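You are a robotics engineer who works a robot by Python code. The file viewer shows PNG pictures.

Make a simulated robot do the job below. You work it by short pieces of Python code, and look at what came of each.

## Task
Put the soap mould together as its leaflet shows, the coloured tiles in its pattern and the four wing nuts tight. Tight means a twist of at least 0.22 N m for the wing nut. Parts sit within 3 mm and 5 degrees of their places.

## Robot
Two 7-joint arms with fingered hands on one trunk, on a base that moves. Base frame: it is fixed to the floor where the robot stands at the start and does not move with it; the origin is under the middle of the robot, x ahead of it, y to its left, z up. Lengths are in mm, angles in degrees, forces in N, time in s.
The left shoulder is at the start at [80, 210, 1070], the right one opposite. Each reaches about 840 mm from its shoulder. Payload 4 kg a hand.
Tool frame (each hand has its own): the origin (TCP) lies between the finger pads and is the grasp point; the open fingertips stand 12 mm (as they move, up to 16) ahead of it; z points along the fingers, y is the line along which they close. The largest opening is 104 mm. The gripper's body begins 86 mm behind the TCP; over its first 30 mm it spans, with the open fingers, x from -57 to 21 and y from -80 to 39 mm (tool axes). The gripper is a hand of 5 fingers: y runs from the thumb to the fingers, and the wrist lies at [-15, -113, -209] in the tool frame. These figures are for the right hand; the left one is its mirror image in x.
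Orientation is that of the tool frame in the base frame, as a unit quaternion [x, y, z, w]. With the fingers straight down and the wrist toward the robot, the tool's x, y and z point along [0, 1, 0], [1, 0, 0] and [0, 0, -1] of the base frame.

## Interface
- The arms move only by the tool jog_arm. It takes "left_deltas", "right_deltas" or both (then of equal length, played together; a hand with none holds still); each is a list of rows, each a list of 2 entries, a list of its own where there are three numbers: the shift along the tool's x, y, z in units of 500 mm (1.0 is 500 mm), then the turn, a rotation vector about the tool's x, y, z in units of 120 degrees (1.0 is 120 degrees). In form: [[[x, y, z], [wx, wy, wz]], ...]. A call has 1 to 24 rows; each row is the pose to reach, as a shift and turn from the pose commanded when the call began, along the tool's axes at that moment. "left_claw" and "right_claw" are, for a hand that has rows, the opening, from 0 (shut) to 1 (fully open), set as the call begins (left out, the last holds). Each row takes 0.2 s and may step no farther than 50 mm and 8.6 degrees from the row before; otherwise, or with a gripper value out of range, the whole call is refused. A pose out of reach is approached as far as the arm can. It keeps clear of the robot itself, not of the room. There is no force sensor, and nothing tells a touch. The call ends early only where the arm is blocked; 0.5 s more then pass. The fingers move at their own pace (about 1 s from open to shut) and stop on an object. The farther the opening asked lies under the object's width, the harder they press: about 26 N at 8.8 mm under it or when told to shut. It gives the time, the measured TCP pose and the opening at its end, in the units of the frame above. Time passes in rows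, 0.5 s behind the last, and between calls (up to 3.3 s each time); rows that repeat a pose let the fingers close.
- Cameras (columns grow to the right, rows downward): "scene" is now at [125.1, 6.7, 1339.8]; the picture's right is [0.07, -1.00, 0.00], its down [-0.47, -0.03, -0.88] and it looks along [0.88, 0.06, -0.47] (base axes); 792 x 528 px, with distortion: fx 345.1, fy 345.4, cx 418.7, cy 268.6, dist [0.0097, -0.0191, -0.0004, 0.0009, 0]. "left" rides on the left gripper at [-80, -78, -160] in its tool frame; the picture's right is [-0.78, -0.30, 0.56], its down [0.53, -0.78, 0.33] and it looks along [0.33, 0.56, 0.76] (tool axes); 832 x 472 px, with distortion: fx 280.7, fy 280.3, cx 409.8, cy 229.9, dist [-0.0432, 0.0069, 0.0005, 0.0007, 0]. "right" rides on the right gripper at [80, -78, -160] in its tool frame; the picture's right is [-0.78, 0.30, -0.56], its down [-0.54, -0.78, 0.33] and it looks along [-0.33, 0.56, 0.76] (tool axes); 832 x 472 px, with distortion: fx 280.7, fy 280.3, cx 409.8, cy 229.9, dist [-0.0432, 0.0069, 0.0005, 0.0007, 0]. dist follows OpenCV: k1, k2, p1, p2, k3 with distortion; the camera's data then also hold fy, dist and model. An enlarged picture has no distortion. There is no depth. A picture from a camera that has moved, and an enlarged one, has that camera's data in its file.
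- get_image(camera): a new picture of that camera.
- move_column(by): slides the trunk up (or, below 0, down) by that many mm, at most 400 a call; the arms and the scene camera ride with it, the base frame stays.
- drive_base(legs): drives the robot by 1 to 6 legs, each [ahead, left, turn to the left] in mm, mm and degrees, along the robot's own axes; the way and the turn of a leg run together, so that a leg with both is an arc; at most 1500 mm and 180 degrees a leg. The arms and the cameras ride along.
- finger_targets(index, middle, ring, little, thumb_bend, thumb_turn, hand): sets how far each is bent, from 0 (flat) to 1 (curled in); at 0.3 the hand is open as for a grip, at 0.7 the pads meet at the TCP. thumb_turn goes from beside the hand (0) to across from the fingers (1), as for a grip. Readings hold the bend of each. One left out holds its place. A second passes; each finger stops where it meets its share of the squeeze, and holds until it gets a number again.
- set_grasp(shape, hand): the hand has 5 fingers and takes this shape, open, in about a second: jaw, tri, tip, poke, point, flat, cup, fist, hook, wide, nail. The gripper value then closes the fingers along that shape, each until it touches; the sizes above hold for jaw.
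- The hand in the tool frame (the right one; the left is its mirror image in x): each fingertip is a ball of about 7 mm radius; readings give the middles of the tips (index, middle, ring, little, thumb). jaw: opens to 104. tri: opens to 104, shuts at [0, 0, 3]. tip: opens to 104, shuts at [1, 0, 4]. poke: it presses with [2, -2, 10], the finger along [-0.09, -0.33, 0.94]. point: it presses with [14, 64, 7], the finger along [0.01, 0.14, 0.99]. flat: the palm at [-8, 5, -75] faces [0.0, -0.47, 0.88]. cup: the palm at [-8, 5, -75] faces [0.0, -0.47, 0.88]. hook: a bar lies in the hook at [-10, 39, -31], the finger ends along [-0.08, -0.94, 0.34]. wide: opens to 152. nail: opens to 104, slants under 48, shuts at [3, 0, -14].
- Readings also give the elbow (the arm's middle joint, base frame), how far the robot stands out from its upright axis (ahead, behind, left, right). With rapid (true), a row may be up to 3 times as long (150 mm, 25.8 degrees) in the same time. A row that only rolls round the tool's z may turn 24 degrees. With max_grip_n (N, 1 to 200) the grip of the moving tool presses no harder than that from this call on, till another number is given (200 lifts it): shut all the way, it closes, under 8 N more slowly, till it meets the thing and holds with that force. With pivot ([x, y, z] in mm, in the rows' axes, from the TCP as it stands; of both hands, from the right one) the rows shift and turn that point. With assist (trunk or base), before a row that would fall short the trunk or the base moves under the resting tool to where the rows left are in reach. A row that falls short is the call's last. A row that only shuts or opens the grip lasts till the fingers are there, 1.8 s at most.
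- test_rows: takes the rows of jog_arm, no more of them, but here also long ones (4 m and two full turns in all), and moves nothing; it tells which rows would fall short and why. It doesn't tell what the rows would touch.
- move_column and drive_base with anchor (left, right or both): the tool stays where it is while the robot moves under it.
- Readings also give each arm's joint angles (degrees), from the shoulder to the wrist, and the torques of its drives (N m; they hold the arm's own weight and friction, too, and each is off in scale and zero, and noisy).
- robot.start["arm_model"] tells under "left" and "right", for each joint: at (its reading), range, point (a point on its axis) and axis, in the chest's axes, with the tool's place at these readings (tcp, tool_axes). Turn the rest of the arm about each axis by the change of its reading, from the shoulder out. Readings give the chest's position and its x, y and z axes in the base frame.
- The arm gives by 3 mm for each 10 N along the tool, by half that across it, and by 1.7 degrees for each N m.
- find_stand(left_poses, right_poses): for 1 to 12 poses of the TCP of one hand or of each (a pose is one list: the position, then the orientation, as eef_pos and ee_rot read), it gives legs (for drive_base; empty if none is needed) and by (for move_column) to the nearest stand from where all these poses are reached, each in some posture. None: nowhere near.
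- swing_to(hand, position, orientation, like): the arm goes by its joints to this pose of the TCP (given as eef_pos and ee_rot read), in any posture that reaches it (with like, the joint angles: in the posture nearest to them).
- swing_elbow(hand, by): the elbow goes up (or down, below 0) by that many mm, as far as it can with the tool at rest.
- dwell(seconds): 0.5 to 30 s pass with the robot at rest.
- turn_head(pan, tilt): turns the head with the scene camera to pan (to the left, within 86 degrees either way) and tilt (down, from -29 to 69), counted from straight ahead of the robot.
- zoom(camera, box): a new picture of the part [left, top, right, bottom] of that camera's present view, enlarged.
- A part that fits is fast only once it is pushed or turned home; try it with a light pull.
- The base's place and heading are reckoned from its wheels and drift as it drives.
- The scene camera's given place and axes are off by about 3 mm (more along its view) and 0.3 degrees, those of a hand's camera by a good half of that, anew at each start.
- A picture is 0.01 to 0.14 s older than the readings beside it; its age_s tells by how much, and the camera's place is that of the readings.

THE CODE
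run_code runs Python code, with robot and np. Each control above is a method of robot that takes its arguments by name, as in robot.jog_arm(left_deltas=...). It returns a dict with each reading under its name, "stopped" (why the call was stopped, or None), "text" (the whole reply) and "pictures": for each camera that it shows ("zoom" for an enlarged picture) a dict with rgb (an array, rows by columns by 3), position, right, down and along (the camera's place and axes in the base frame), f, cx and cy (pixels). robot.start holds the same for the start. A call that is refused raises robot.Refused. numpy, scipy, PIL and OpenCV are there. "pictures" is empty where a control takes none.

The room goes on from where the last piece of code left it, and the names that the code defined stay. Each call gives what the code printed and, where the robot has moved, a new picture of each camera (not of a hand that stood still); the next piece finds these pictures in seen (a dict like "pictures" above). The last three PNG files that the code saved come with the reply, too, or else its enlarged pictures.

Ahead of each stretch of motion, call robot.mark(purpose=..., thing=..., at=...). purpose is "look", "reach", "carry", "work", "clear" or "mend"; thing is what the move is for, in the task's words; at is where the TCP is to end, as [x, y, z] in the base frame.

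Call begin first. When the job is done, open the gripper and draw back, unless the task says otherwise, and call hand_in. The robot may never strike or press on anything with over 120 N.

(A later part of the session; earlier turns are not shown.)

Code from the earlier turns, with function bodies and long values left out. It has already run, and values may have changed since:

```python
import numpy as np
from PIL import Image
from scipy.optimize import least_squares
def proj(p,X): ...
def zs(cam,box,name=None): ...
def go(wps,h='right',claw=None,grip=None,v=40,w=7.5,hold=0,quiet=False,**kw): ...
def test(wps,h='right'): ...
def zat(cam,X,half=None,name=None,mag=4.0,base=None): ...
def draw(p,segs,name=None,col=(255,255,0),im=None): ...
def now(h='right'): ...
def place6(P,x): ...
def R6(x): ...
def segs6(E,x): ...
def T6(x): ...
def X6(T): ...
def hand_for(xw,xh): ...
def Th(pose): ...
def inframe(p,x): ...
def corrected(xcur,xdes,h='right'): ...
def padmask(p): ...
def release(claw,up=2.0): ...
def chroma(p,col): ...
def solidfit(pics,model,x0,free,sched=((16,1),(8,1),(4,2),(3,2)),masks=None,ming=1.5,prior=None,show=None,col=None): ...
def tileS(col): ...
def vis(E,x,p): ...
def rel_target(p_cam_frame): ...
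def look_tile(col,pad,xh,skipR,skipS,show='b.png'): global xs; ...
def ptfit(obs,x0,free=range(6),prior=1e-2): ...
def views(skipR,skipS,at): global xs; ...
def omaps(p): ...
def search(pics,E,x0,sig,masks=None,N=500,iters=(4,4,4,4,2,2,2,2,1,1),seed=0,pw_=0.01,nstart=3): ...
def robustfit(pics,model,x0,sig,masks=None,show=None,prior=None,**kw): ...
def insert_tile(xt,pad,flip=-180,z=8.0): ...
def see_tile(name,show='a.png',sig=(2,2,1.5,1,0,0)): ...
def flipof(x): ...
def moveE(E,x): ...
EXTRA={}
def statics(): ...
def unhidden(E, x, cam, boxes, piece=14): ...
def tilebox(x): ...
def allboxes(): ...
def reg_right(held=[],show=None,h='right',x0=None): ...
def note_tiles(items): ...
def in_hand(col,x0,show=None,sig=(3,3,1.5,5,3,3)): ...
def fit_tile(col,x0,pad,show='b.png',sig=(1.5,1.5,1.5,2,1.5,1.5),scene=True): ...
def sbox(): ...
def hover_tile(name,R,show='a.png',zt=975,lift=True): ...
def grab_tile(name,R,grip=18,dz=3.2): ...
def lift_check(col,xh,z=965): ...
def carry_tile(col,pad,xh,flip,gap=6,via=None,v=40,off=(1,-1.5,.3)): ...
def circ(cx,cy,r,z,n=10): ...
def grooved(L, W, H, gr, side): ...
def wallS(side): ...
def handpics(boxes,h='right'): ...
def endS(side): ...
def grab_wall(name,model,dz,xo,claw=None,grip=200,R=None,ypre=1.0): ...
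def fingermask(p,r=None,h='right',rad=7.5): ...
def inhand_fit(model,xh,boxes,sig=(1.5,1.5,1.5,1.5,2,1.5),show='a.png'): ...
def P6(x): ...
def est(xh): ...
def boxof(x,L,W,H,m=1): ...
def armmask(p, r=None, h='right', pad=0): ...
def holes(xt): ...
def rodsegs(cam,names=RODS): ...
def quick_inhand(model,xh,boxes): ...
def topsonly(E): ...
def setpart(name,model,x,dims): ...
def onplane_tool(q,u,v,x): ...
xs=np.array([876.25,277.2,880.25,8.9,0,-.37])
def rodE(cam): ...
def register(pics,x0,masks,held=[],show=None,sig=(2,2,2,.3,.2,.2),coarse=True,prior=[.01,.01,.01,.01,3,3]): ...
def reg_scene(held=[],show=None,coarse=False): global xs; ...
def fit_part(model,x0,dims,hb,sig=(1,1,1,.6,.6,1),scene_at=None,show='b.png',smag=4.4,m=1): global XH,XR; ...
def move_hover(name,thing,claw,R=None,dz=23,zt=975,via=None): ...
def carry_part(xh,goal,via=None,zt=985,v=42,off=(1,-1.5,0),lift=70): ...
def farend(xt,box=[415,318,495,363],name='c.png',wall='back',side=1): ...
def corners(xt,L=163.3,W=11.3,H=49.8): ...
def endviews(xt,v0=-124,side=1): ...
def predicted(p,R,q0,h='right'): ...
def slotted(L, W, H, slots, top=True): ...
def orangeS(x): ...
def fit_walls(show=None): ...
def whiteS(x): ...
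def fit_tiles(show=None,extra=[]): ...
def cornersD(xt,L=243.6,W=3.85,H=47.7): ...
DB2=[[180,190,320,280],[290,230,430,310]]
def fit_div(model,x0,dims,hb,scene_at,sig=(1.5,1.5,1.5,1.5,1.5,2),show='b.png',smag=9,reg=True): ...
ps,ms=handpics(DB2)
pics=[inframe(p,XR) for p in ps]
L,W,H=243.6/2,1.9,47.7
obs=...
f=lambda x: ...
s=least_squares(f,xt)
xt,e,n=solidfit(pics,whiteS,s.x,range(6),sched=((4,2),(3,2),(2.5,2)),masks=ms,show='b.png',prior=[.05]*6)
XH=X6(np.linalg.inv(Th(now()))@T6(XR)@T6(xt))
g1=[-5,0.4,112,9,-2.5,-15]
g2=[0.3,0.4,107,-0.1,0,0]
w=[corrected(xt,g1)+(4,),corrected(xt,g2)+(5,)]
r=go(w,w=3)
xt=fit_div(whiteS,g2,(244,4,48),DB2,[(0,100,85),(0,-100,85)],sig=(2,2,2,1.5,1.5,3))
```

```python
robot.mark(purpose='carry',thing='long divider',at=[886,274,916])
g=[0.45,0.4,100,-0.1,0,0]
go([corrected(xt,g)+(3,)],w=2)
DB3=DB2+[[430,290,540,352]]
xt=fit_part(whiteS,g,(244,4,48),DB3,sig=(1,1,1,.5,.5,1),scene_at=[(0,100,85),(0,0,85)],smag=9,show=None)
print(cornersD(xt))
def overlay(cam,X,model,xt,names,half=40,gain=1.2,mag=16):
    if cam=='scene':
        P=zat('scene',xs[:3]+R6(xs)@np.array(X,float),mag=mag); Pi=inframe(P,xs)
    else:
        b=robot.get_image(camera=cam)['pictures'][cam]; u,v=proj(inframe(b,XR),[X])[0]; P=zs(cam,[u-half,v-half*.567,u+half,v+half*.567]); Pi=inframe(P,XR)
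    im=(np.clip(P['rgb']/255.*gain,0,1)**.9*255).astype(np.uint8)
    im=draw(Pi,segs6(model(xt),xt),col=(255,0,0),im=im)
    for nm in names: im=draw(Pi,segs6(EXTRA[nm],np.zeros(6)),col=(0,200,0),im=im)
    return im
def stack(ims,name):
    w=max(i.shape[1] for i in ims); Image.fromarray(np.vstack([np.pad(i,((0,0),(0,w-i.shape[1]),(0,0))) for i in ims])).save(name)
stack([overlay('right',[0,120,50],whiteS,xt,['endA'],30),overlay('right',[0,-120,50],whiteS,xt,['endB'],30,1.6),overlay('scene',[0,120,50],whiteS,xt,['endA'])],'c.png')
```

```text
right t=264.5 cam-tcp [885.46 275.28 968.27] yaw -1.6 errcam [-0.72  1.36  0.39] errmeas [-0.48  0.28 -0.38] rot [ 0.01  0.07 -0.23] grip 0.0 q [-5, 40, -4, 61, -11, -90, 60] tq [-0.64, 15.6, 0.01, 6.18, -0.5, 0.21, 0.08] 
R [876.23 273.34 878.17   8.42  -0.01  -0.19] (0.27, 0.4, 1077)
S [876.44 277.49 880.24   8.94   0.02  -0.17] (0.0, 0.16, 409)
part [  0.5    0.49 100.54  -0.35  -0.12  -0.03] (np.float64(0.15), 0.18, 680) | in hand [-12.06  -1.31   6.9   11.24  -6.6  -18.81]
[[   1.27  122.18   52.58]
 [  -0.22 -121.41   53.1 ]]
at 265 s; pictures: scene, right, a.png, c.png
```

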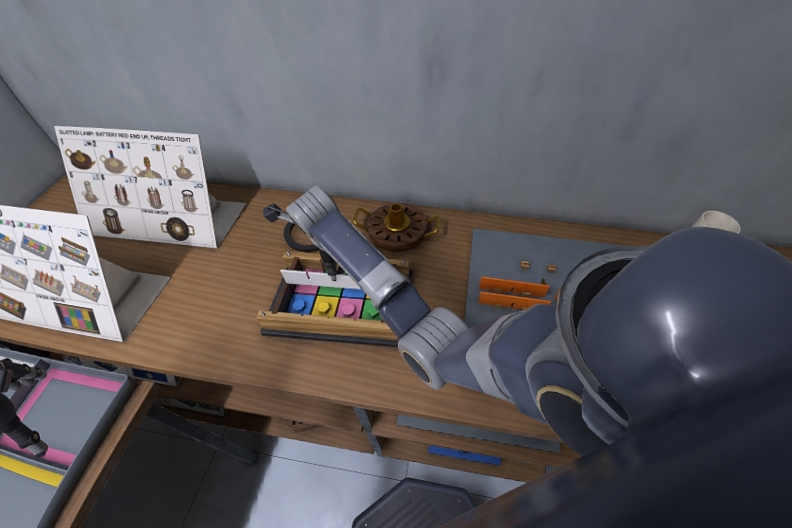

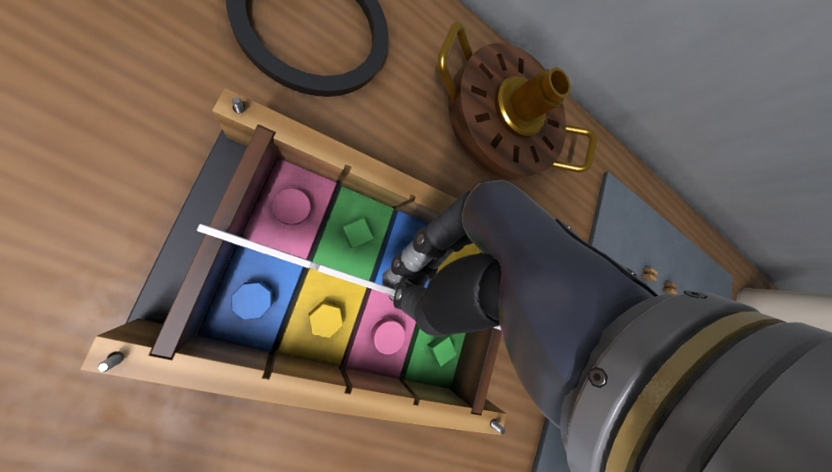

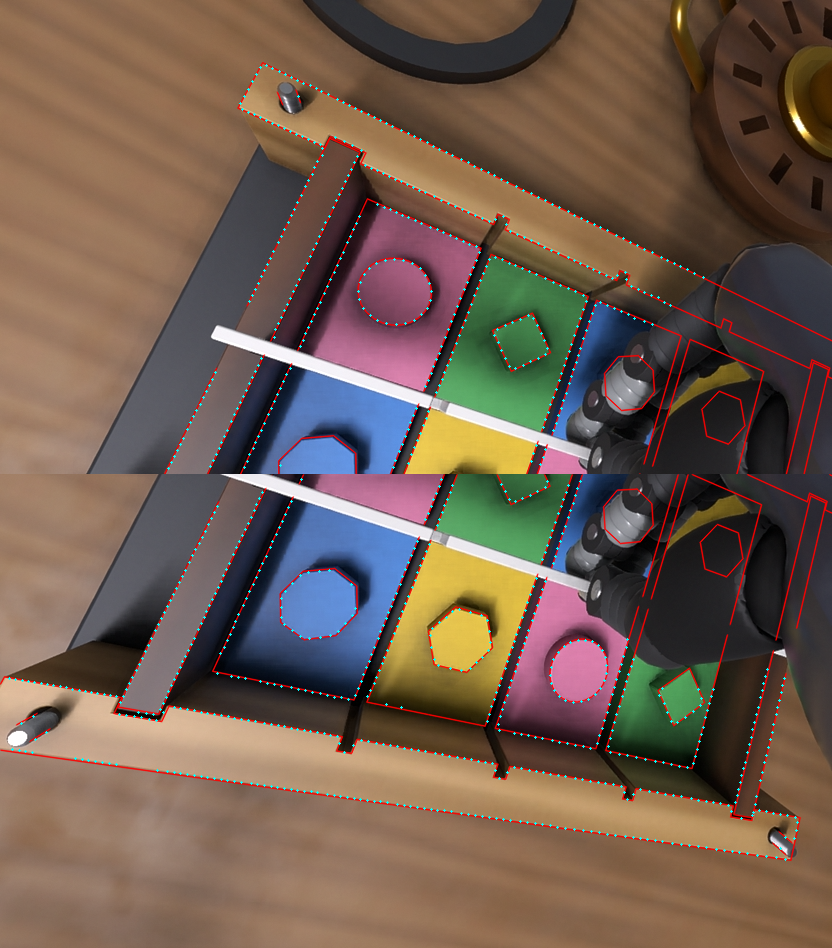

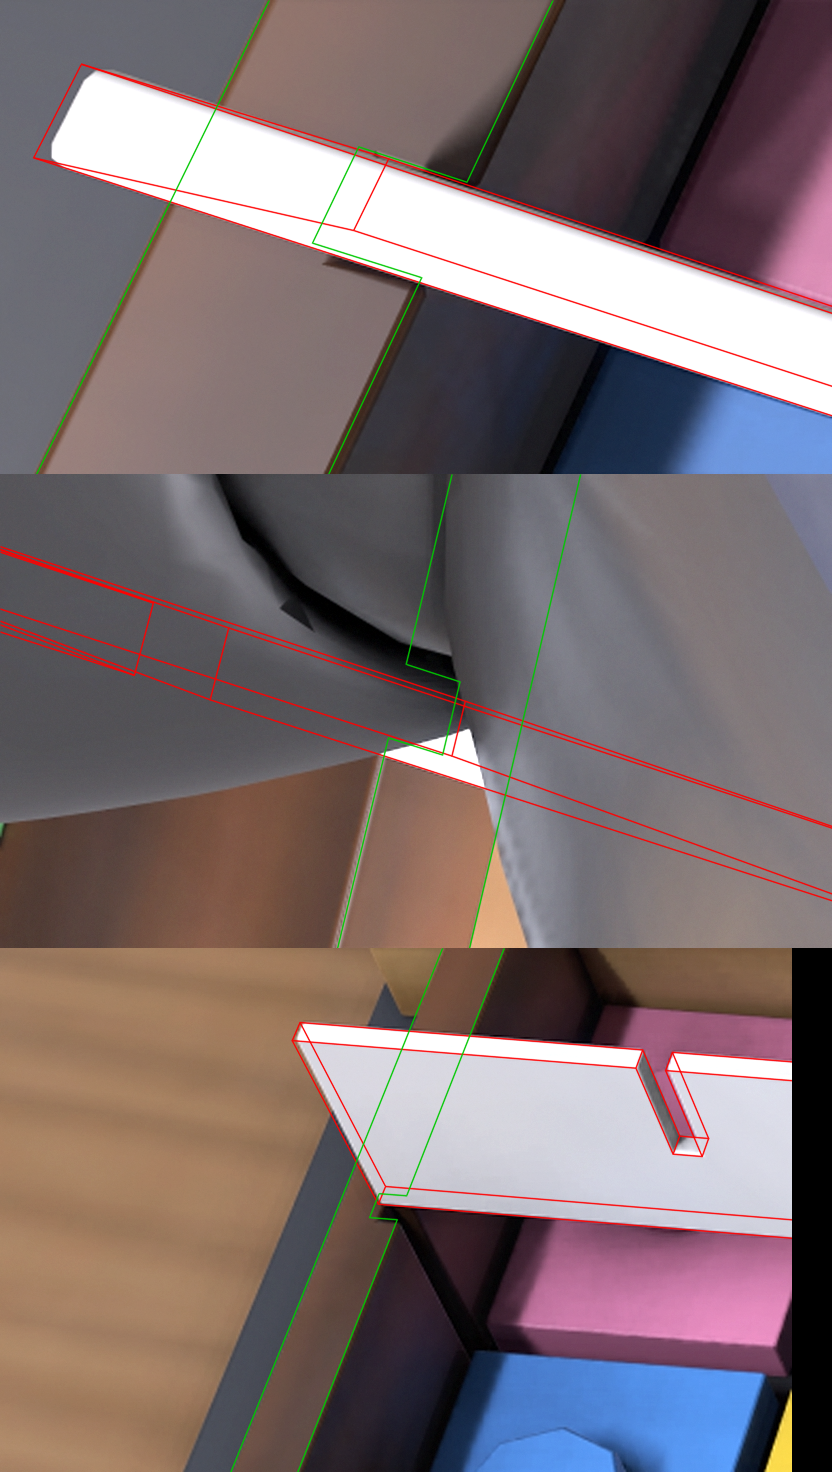

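```python
stack([overlay('right',[-81,124,50],whiteS,xt,['endA','front'],40,1.2),overlay('right',[82,124,50],whiteS,xt,['endA','back'],30,1.4),overlay('right',[-81,-124,50],whiteS,xt,['endB','front'],22,1.4)],'c.png')
```

```text
at 265 s; pictures: c.png
```

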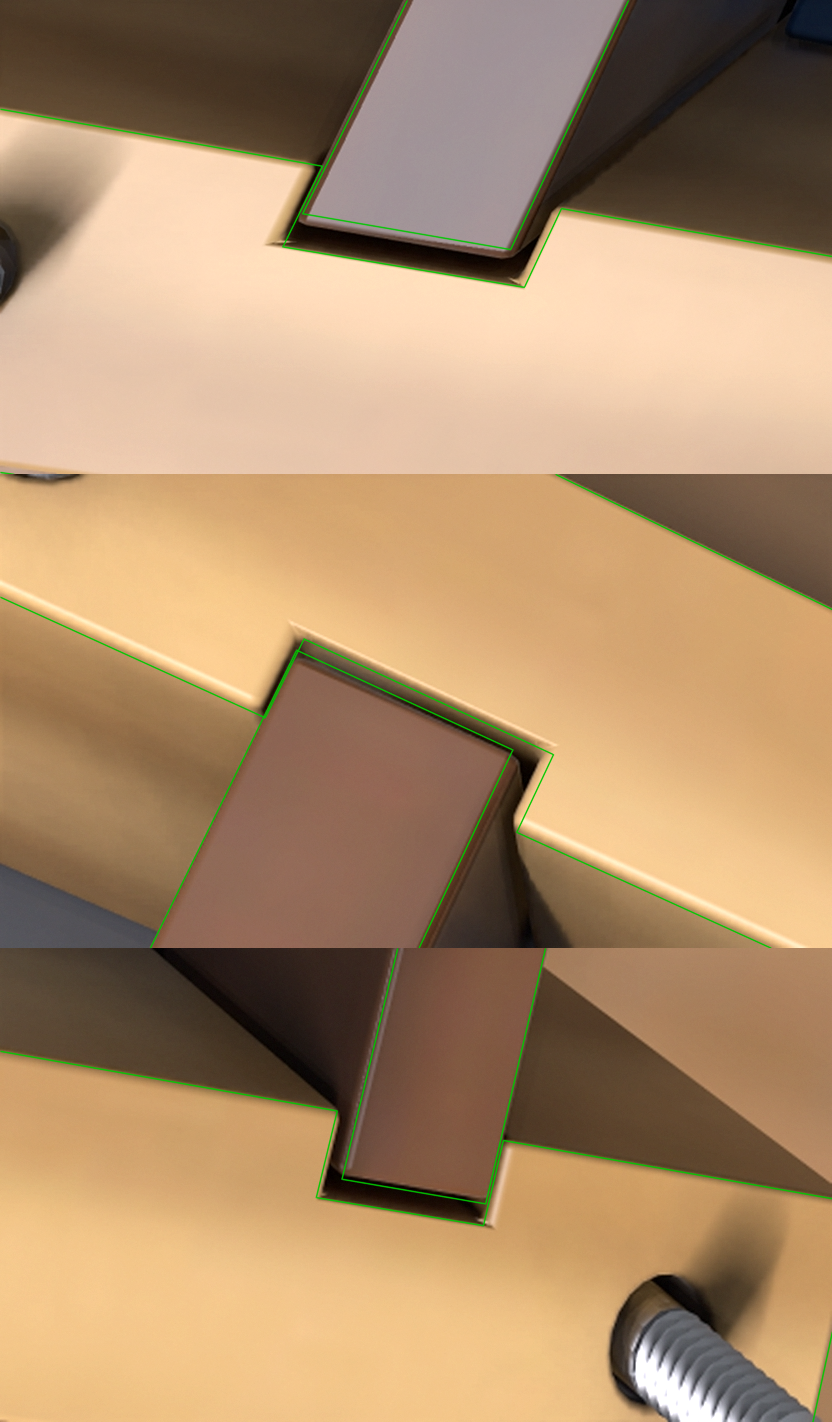

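```python
g=[0.35,0.4,98.6,0.03,0,0]
go([corrected(xt,g)+(1.0,)],w=2)
def fitW(g,sig=(1,1,1,.5,1,1)):
    global xt
    xt=fit_part(whiteS,g,(244,4,48),DB3,sig=sig,scene_at=[(0,100,g[2]-15),(0,0,g[2]-15)],smag=9,show=None)
    print(cornersD(xt))
    stack([overlay('right',[0,120,50],whiteS,xt,['endA'],30),overlay('right',[0,-120,50],whiteS,xt,['endB'],30,1.6),overlay('scene',[0,120,50],whiteS,xt,['endA'])],'c.png')
fitW(g)
```

```text
right t=265.1 cam-tcp [886.94 275.75 966.5 ] yaw -0.9 errcam [0.92 1.86 0.56] errmeas [ 0.37  0.41 -0.83] rot [-0.12 -0.03  0.04] grip 0.0 q [-5, 40, -4, 61, -11, -89, 59] tq [-0.06, 14.35, 0.04, 6.22, -0.46, 0.27, 0.06] 
R [877.32 273.03 877.91   8.52   0.07  -0.17] (0.27, 0.38, 1084)
S [876.43 277.54 880.23   8.94   0.02  -0.18] (0.0, 0.17, 415)
part [ 0.96  1.04 99.11  0.19 -0.17 -0.04] (np.float64(0.15), 0.25, 682) | in hand [-12.05  -1.5    7.01  11.22  -6.55 -18.75]
[[   0.59  122.69   51.05]
 [   1.39 -120.91   51.78]]
at 265 s; pictures: scene, a.png, c.png
```

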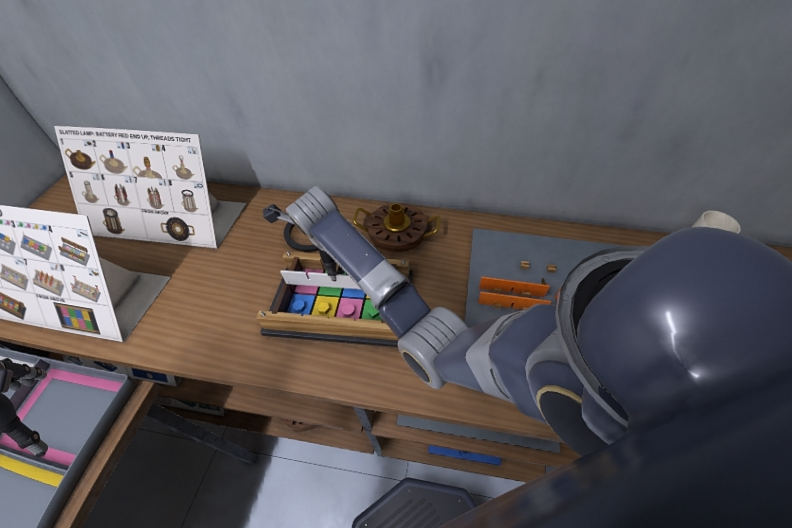

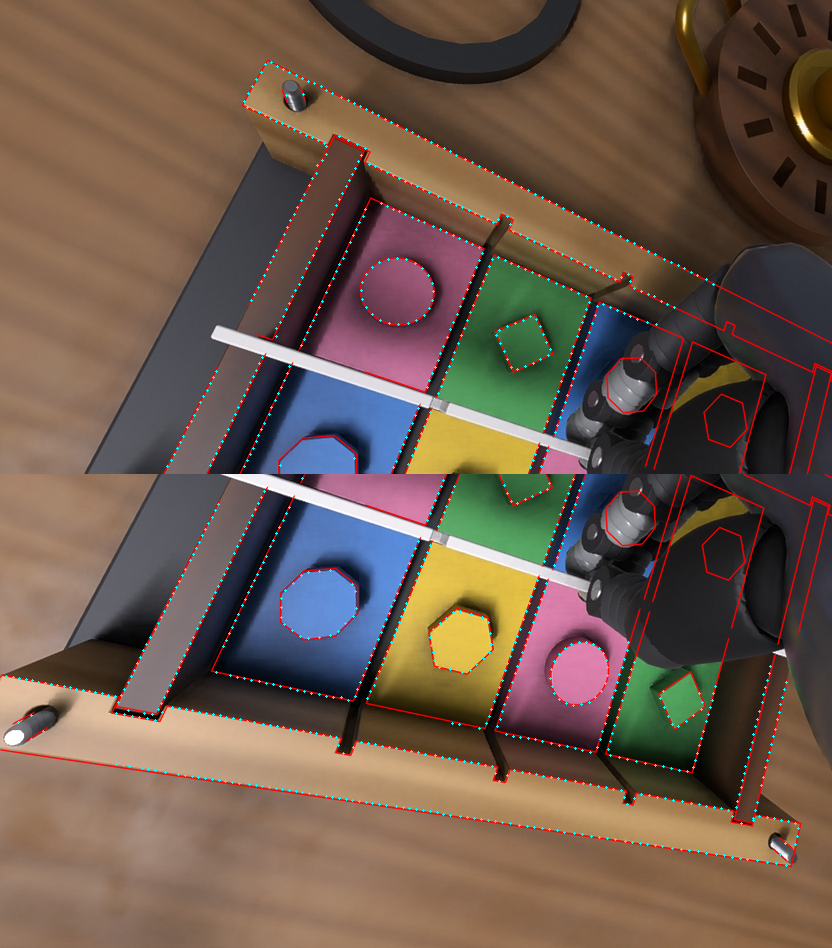

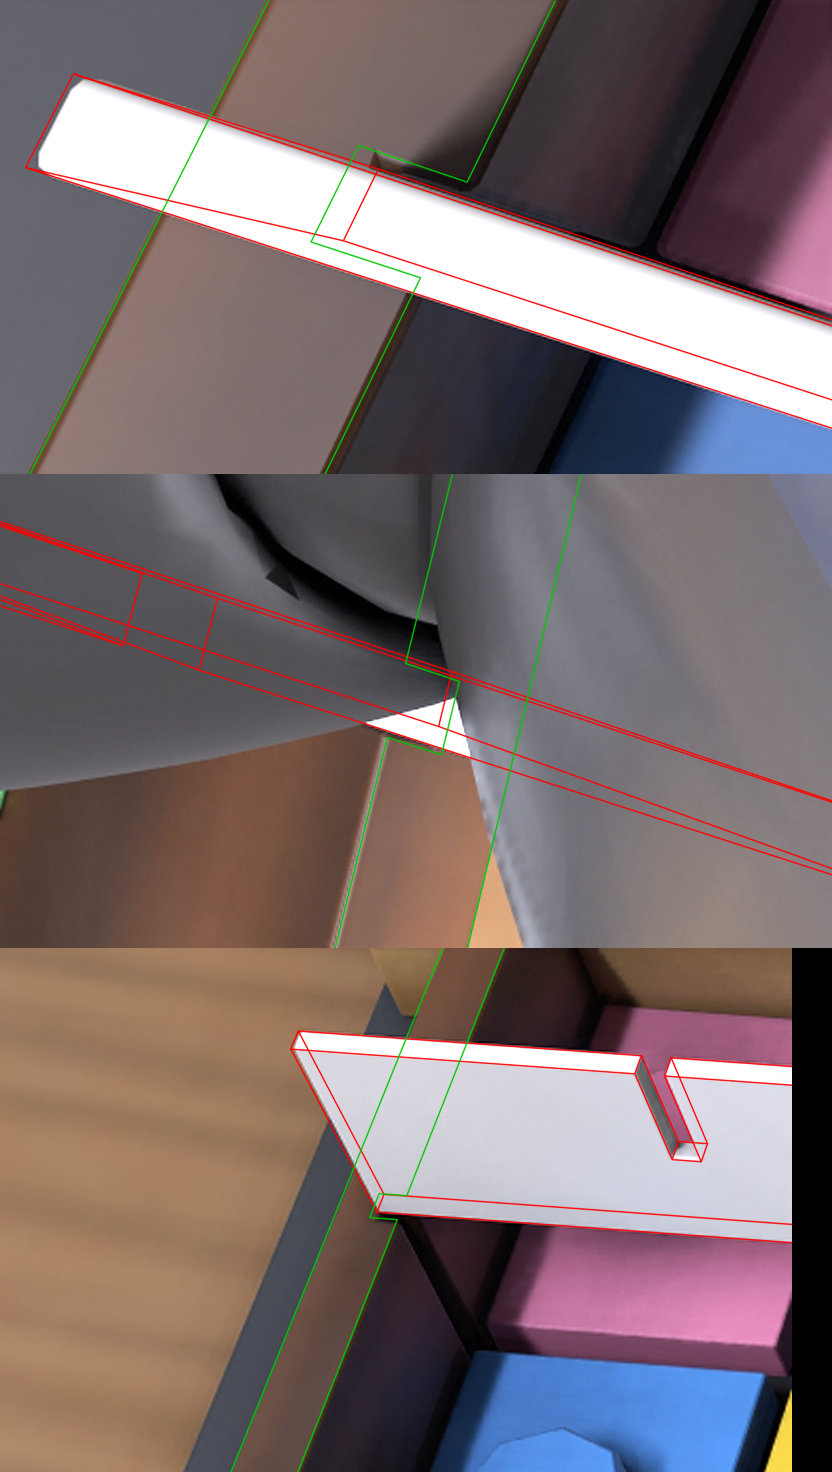

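```python
g1=[0.4,0.6,98.8,0.05,-0.17,0]; g2=[0.35,0.5,94.5,0.03,-0.17,0]
go([corrected(xt,g1)+(.5,),corrected(xt,g2)+(1.3,)],w=2)
fitW(g2,(1,1,1.5,.5,1.5,1.5))
```

```text
right t=266.7 cam-tcp [884.68 273.46 961.94] yaw -1.1 errcam [-0.81  0.22  0.62] errmeas [-0.8   0.15  0.39] rot [-0.23 -0.04  0.12] grip 0.0 q [-5, 39, -4, 61, -11, -89, 60] tq [-0.62, 14.41, -0.09, 5.77, -0.39, 0.18, 0.05] 
R [876.41 272.   878.17   8.46   0.07  -0.04] (0.27, 0.38, 1084)
S [876.54 277.52 880.21   8.93   0.01  -0.19] (0.0, 0.19, 409)
part [-0.91 -0.2  94.4   0.22 -0.78 -0.46] (np.float64(0.15), 0.31, 693) | in hand [-12.17  -1.74   7.09  11.31  -7.07 -19.07]
[[  -0.97  120.94   45.05]
 [  -0.08 -122.64   48.36]]
at 267 s; pictures: scene, right, a.png, c.png
```

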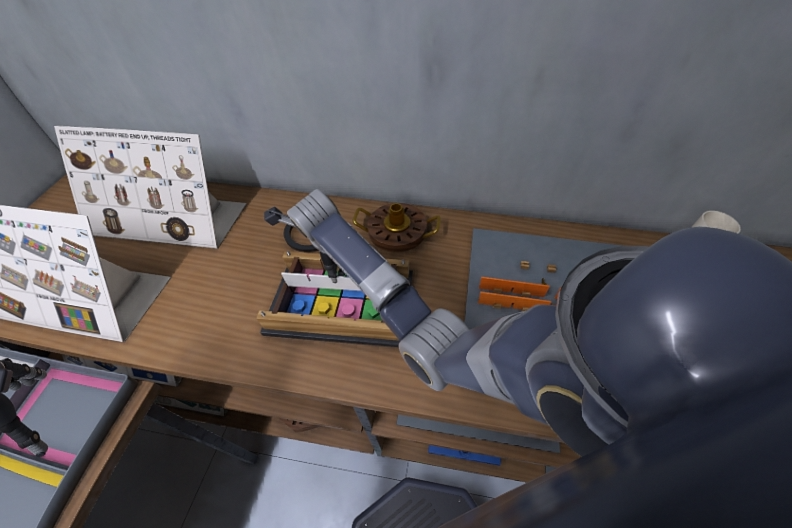

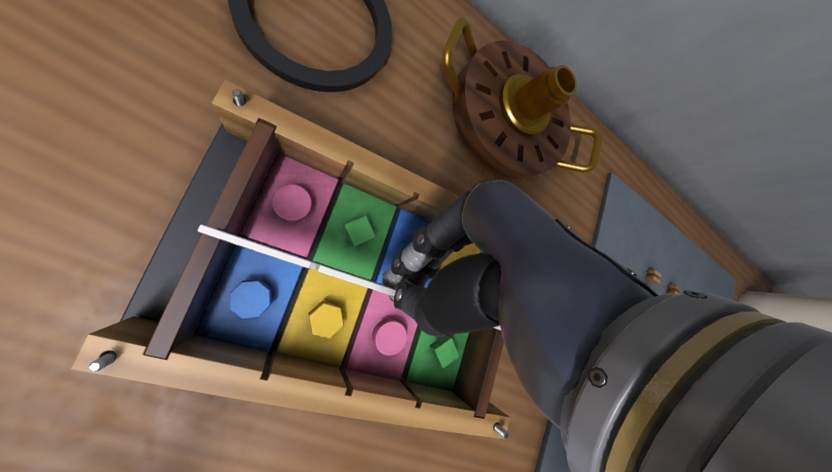

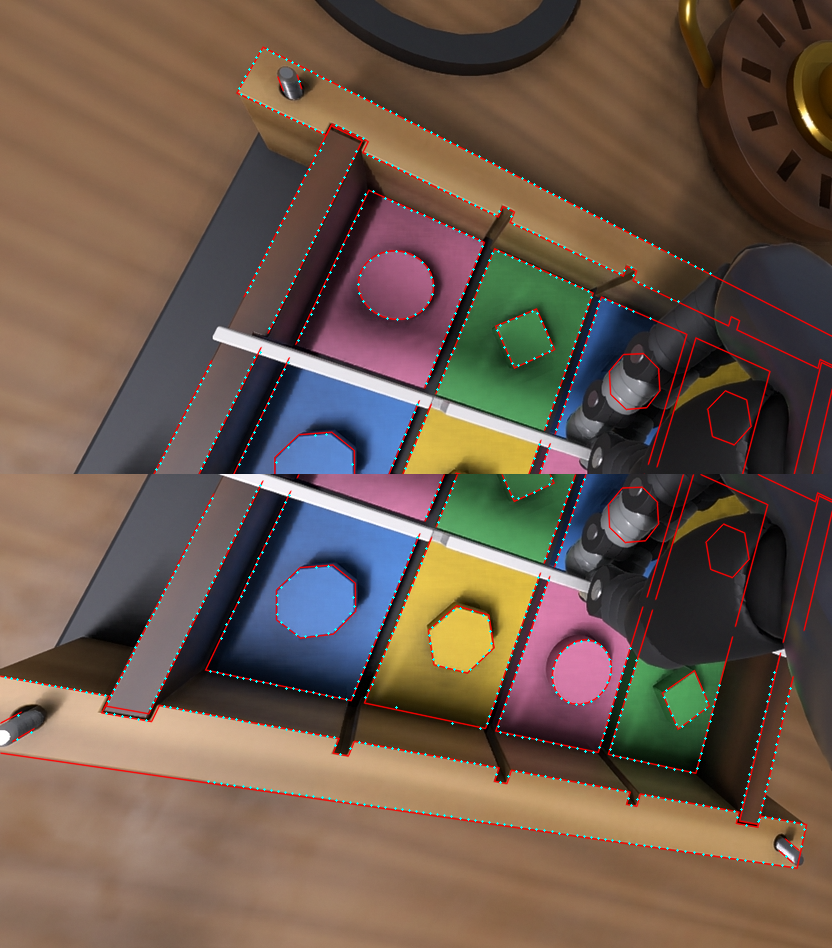

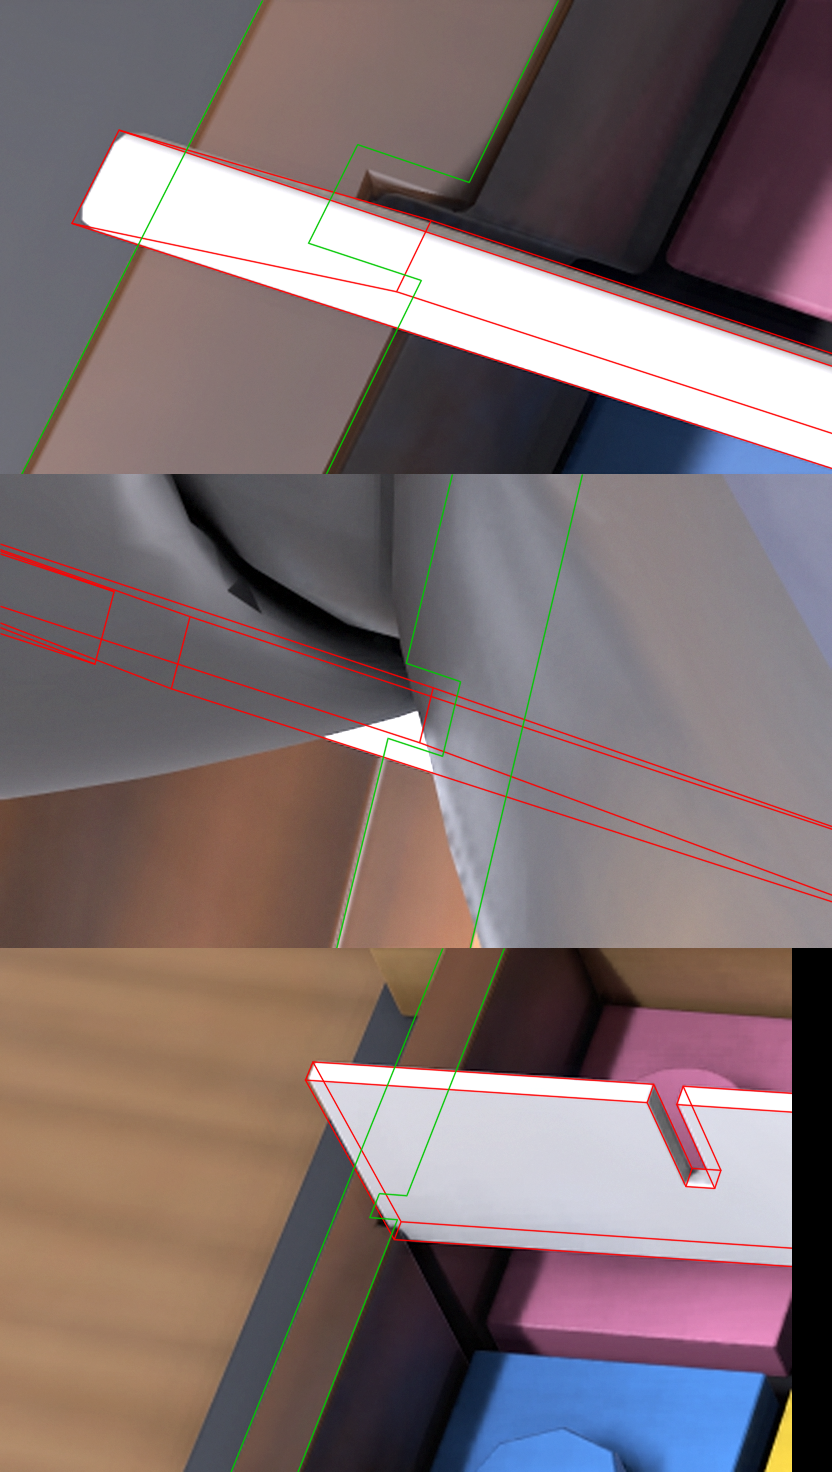

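```python
g1=[-0.4,0.1,94.2,0.22,-0.6,-0.4]; g2=[-0.35,0.1,91,0.22,-0.5,-0.4]
go([corrected(xt,g1)+(.5,),corrected(xt,g2)+(1.3,)],w=2)
fitW(g2,(1,1,1.5,.5,1.5,1.5))
```

```text
right t=268.1 cam-tcp [885.56 274.3  957.1 ] yaw -0.9 errcam [-0.42  0.62 -0.8 ] errmeas [-1.18  0.62 -1.6 ] rot [-0.11 -0.    0.15] grip 0.0 q [-5, 39, -4, 60, -11, -88, 60] tq [-0.15, 15.41, 0.1, 6.2, -0.46, 0.28, 0.04] 
R [876.57 272.17 877.78   8.46   0.1    0.  ] (0.27, 0.35, 1125)
S [876.62 277.56 880.2    8.93   0.01  -0.19] (0.0, 0.18, 418)
part [-0.03  0.31 89.99  0.22 -0.08 -0.16] (np.float64(0.14), 0.17, 652) | in hand [-12.06  -1.73   7.14  11.25  -6.73 -18.82]
[[  -0.38  122.04   42.11]
 [   0.57 -121.56   42.46]]
at 268 s; pictures: scene, right, a.png, c.png
```

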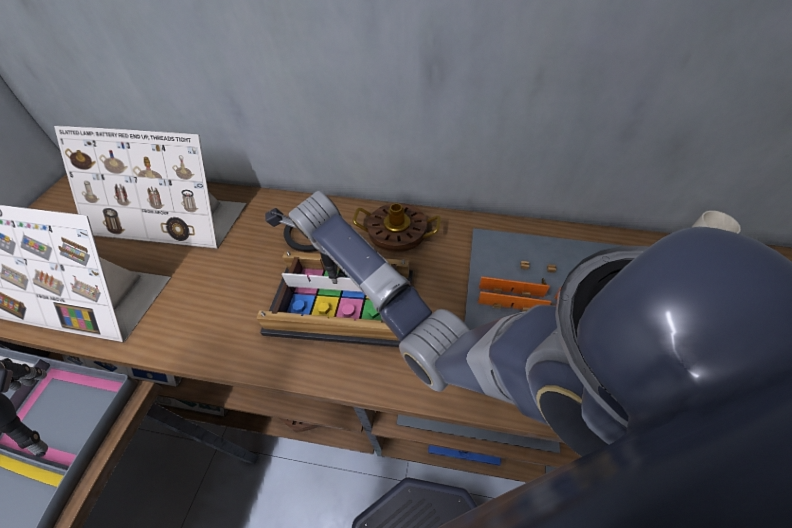

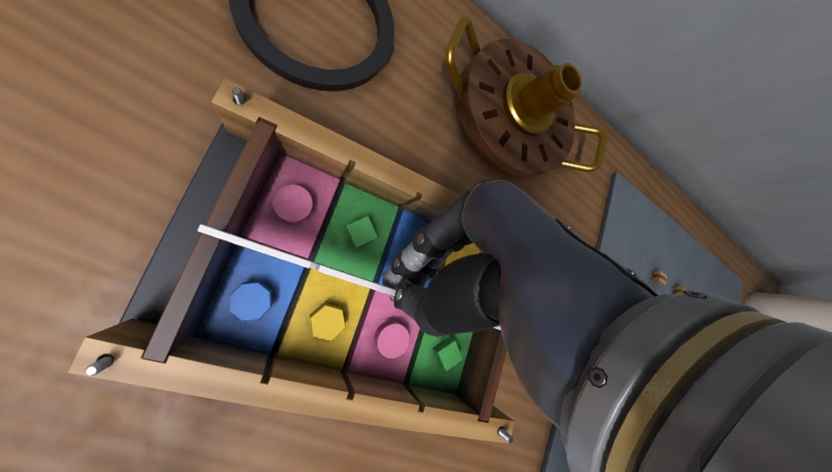

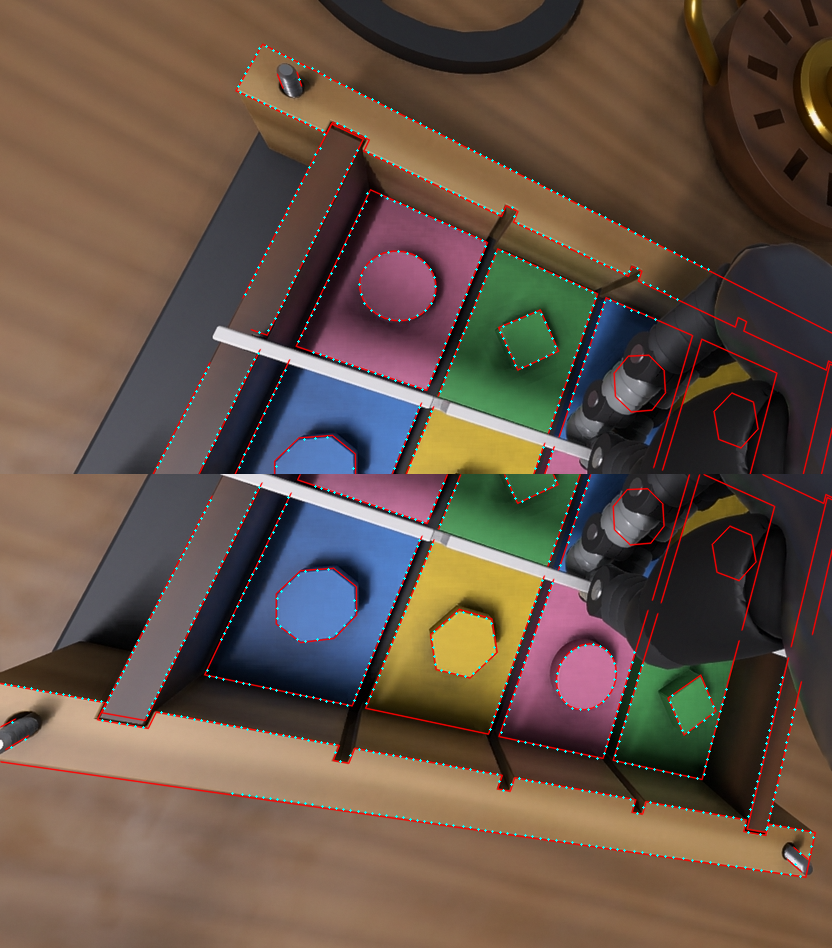

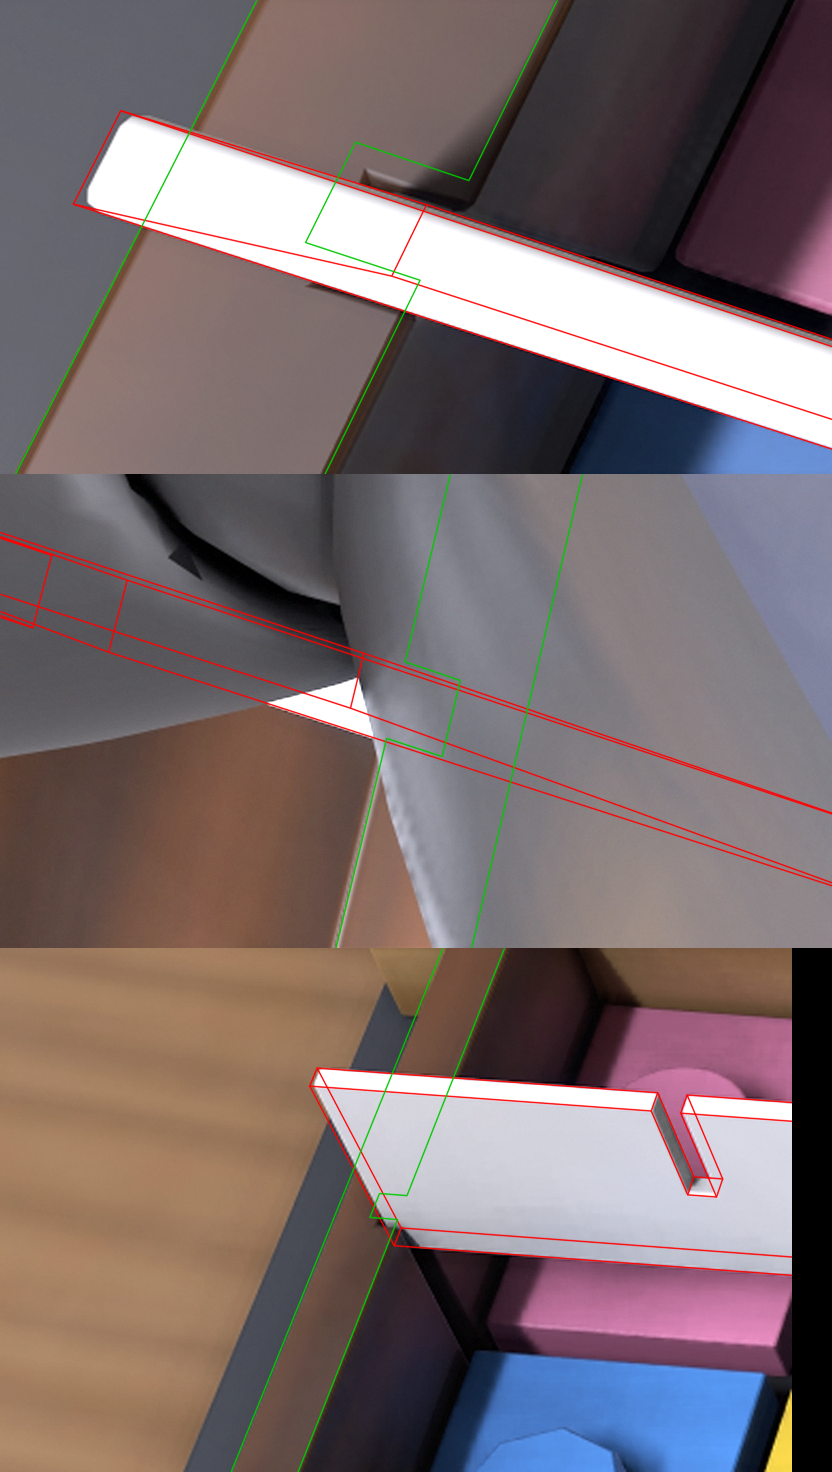

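```python
g1=[-0.25,0.3,80,0.08,0,-0.1]; g2=[-0.3,0.3,60.2,0.0,0,0]
go([corrected(xt,g1)+(4,),corrected(xt,g2)+(6,)],w=2)
xt=fit_part(whiteS,g2,(244,4,48),DB3,sig=(1,1,1.5,.5,1,1),scene_at=[(0,90,40),(0,0,40)],smag=9,show='b.png')
print(cornersD(xt))
```

```text
right t=269.8 cam-tcp [885.73 275.24 928.22] yaw -0.8 errcam [0.04 1.63 0.12] errmeas [ 0.11  1.29 -0.39] rot [-0.09 -0.17  0.42] grip 0.0 q [-5, 38, -4, 56, -11, -83, 61] tq [-0.16, 14.36, 0.27, 6.48, -0.5, 0.31, 0.08] 
R [876.47 272.37 878.26   8.5    0.14  -0.14] (0.23, 0.43, 1149)
S [876.65 277.49 880.17   8.93   0.01  -0.2 ] (0.0, 0.18, 398)
part [ 0.48  1.18 60.4   0.31 -0.06 -0.14] (np.float64(0.13), 0.24, 573) | in hand [-12.03  -1.53   6.93  11.35  -6.78 -18.91]
[[  -0.06  122.92   12.57]
 [   1.24 -120.67   12.84]]
at 270 s; pictures: scene, right, a.png
```

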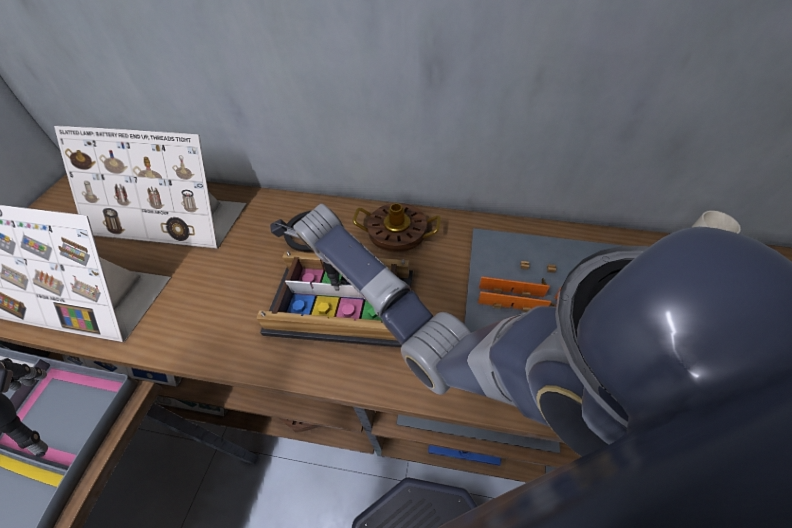

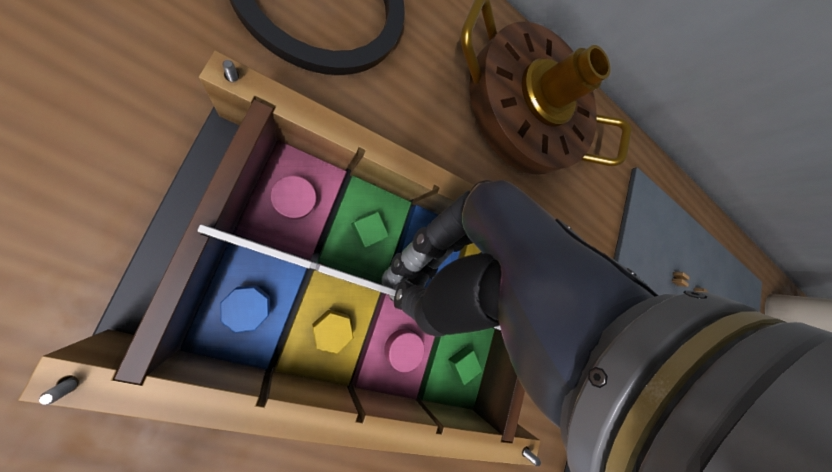

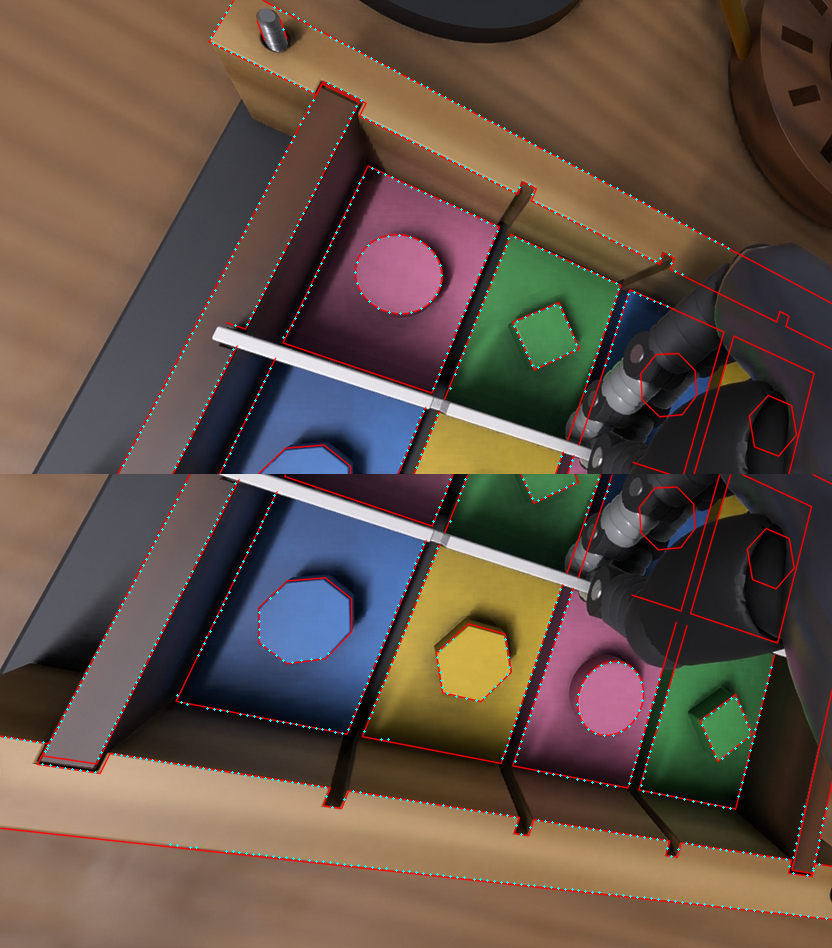

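```python
g1=[-0.15,0.7,59.9,0.0,-0.06,-0.14]; g2=[-0.2,0.7,55,0.0,-0.06,-0.14]
go([corrected(xt,g1)+(.5,),corrected(xt,g2)+(1.4,)],w=2)
xt=fit_part(whiteS,g2,(244,4,48),DB3,sig=(1,1,2,.5,1,1),scene_at=[(0,90,40),(0,0,40)],smag=9,show='b.png')
print(cornersD(xt))
```

```text
right t=271.5 cam-tcp [884.86 273.96 922.14] yaw -1.4 errcam [-0.23  0.97 -0.55] errmeas [ 0.21  0.6  -1.59] rot [-0.2  -0.16  0.21] grip 0.0 q [-5, 38, -4, 56, -11, -82, 61] tq [-0.24, 15.21, 0.0, 6.2, -0.44, 0.26, 0.06] 
R [876.06 272.53 878.04   8.47   0.14   0.08] (0.23, 0.42, 1155)
S [876.55 277.47 880.14   8.93   0.01  -0.2 ] (0.0, 0.21, 398)
part [-0.44 -0.05 54.67 -0.04  0.   -1.42] (np.float64(0.13), 0.27, 735) | in hand [-12.1   -1.5    7.01  11.63  -6.7  -19.97]
[[   0.83  121.75    6.99]
 [   0.66 -121.85    6.97]]
at 272 s; pictures: scene, right, a.png
```

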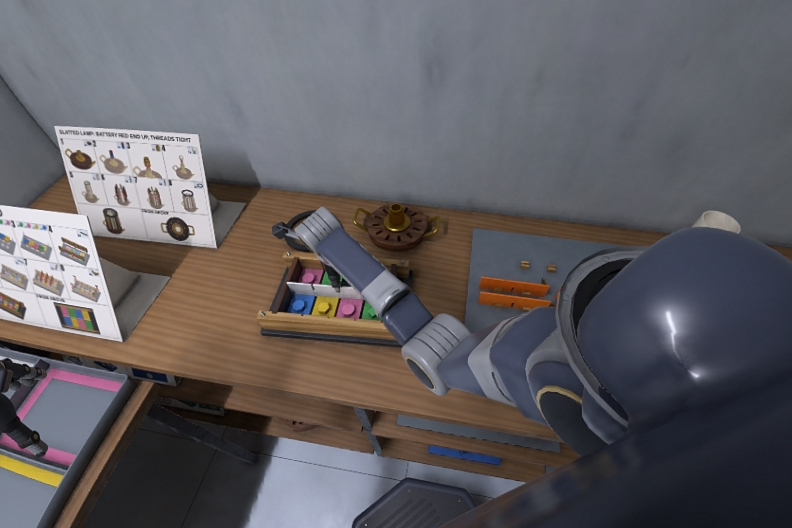

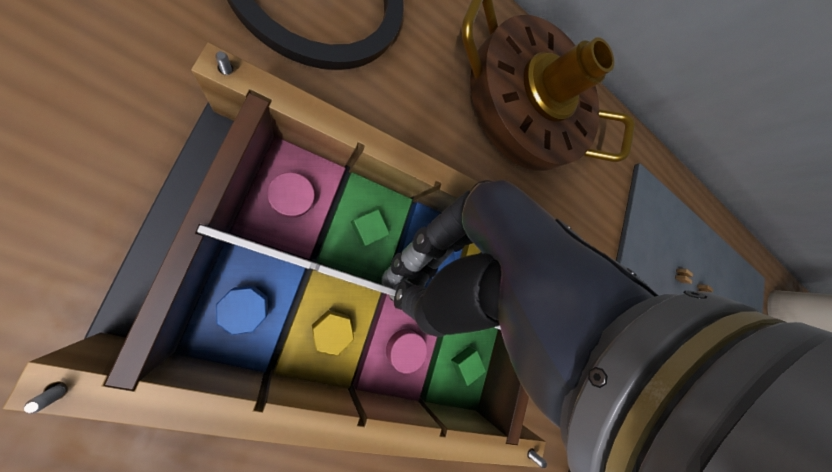

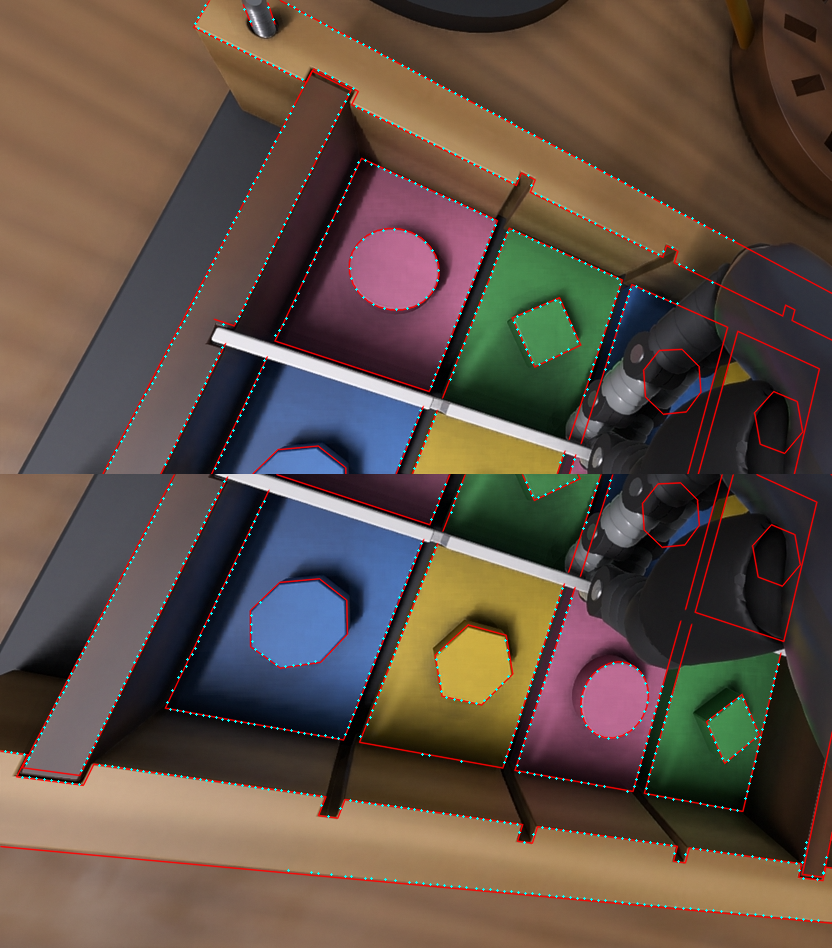

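```python
xt[5]=-0.2
g2=[-0.25,0.2,46.6,-0.02,0,-0.2]
go([corrected(xt,g2)+(2.6,)],w=2)
xt=fit_part(whiteS,[-0.3,0.2,48,0,0,0],(244,4,48),DB3,sig=(1,1,1.5,.5,.5,0),scene_at=[(0,90,40),(0,0,40)],smag=9,show='d.png')
print(cornersD(xt))
```

```text
right t=272.7 cam-tcp [885.44 274.86 915.77] yaw -1.4 errcam [0.2  1.59 1.15] errmeas [-0.64 -0.67  1.28] rot [-0.16 -0.09  0.12] grip 0.0 q [-5, 38, -4, 55, -11, -81, 62] tq [-0.49, 13.98, -0.04, 6.45, -0.48, 0.15, 0.03] 
R [876.44 273.2  879.03   8.42   0.12   0.22] (0.22, 0.36, 1166)
S [876.59 277.58 880.12   8.93   0.01  -0.2 ] (0.0, 0.19, 388)
part [-0.35 -0.19 47.44  0.    0.13  0.  ] (np.float64(0.14), 0.26, 581) | in hand [-12.14  -1.8    7.14  11.5   -6.6  -18.49]
[[  -0.35  121.72    0.01]
 [  -0.35 -121.88   -0.54]]
at 273 s; pictures: scene, right, a.png
```

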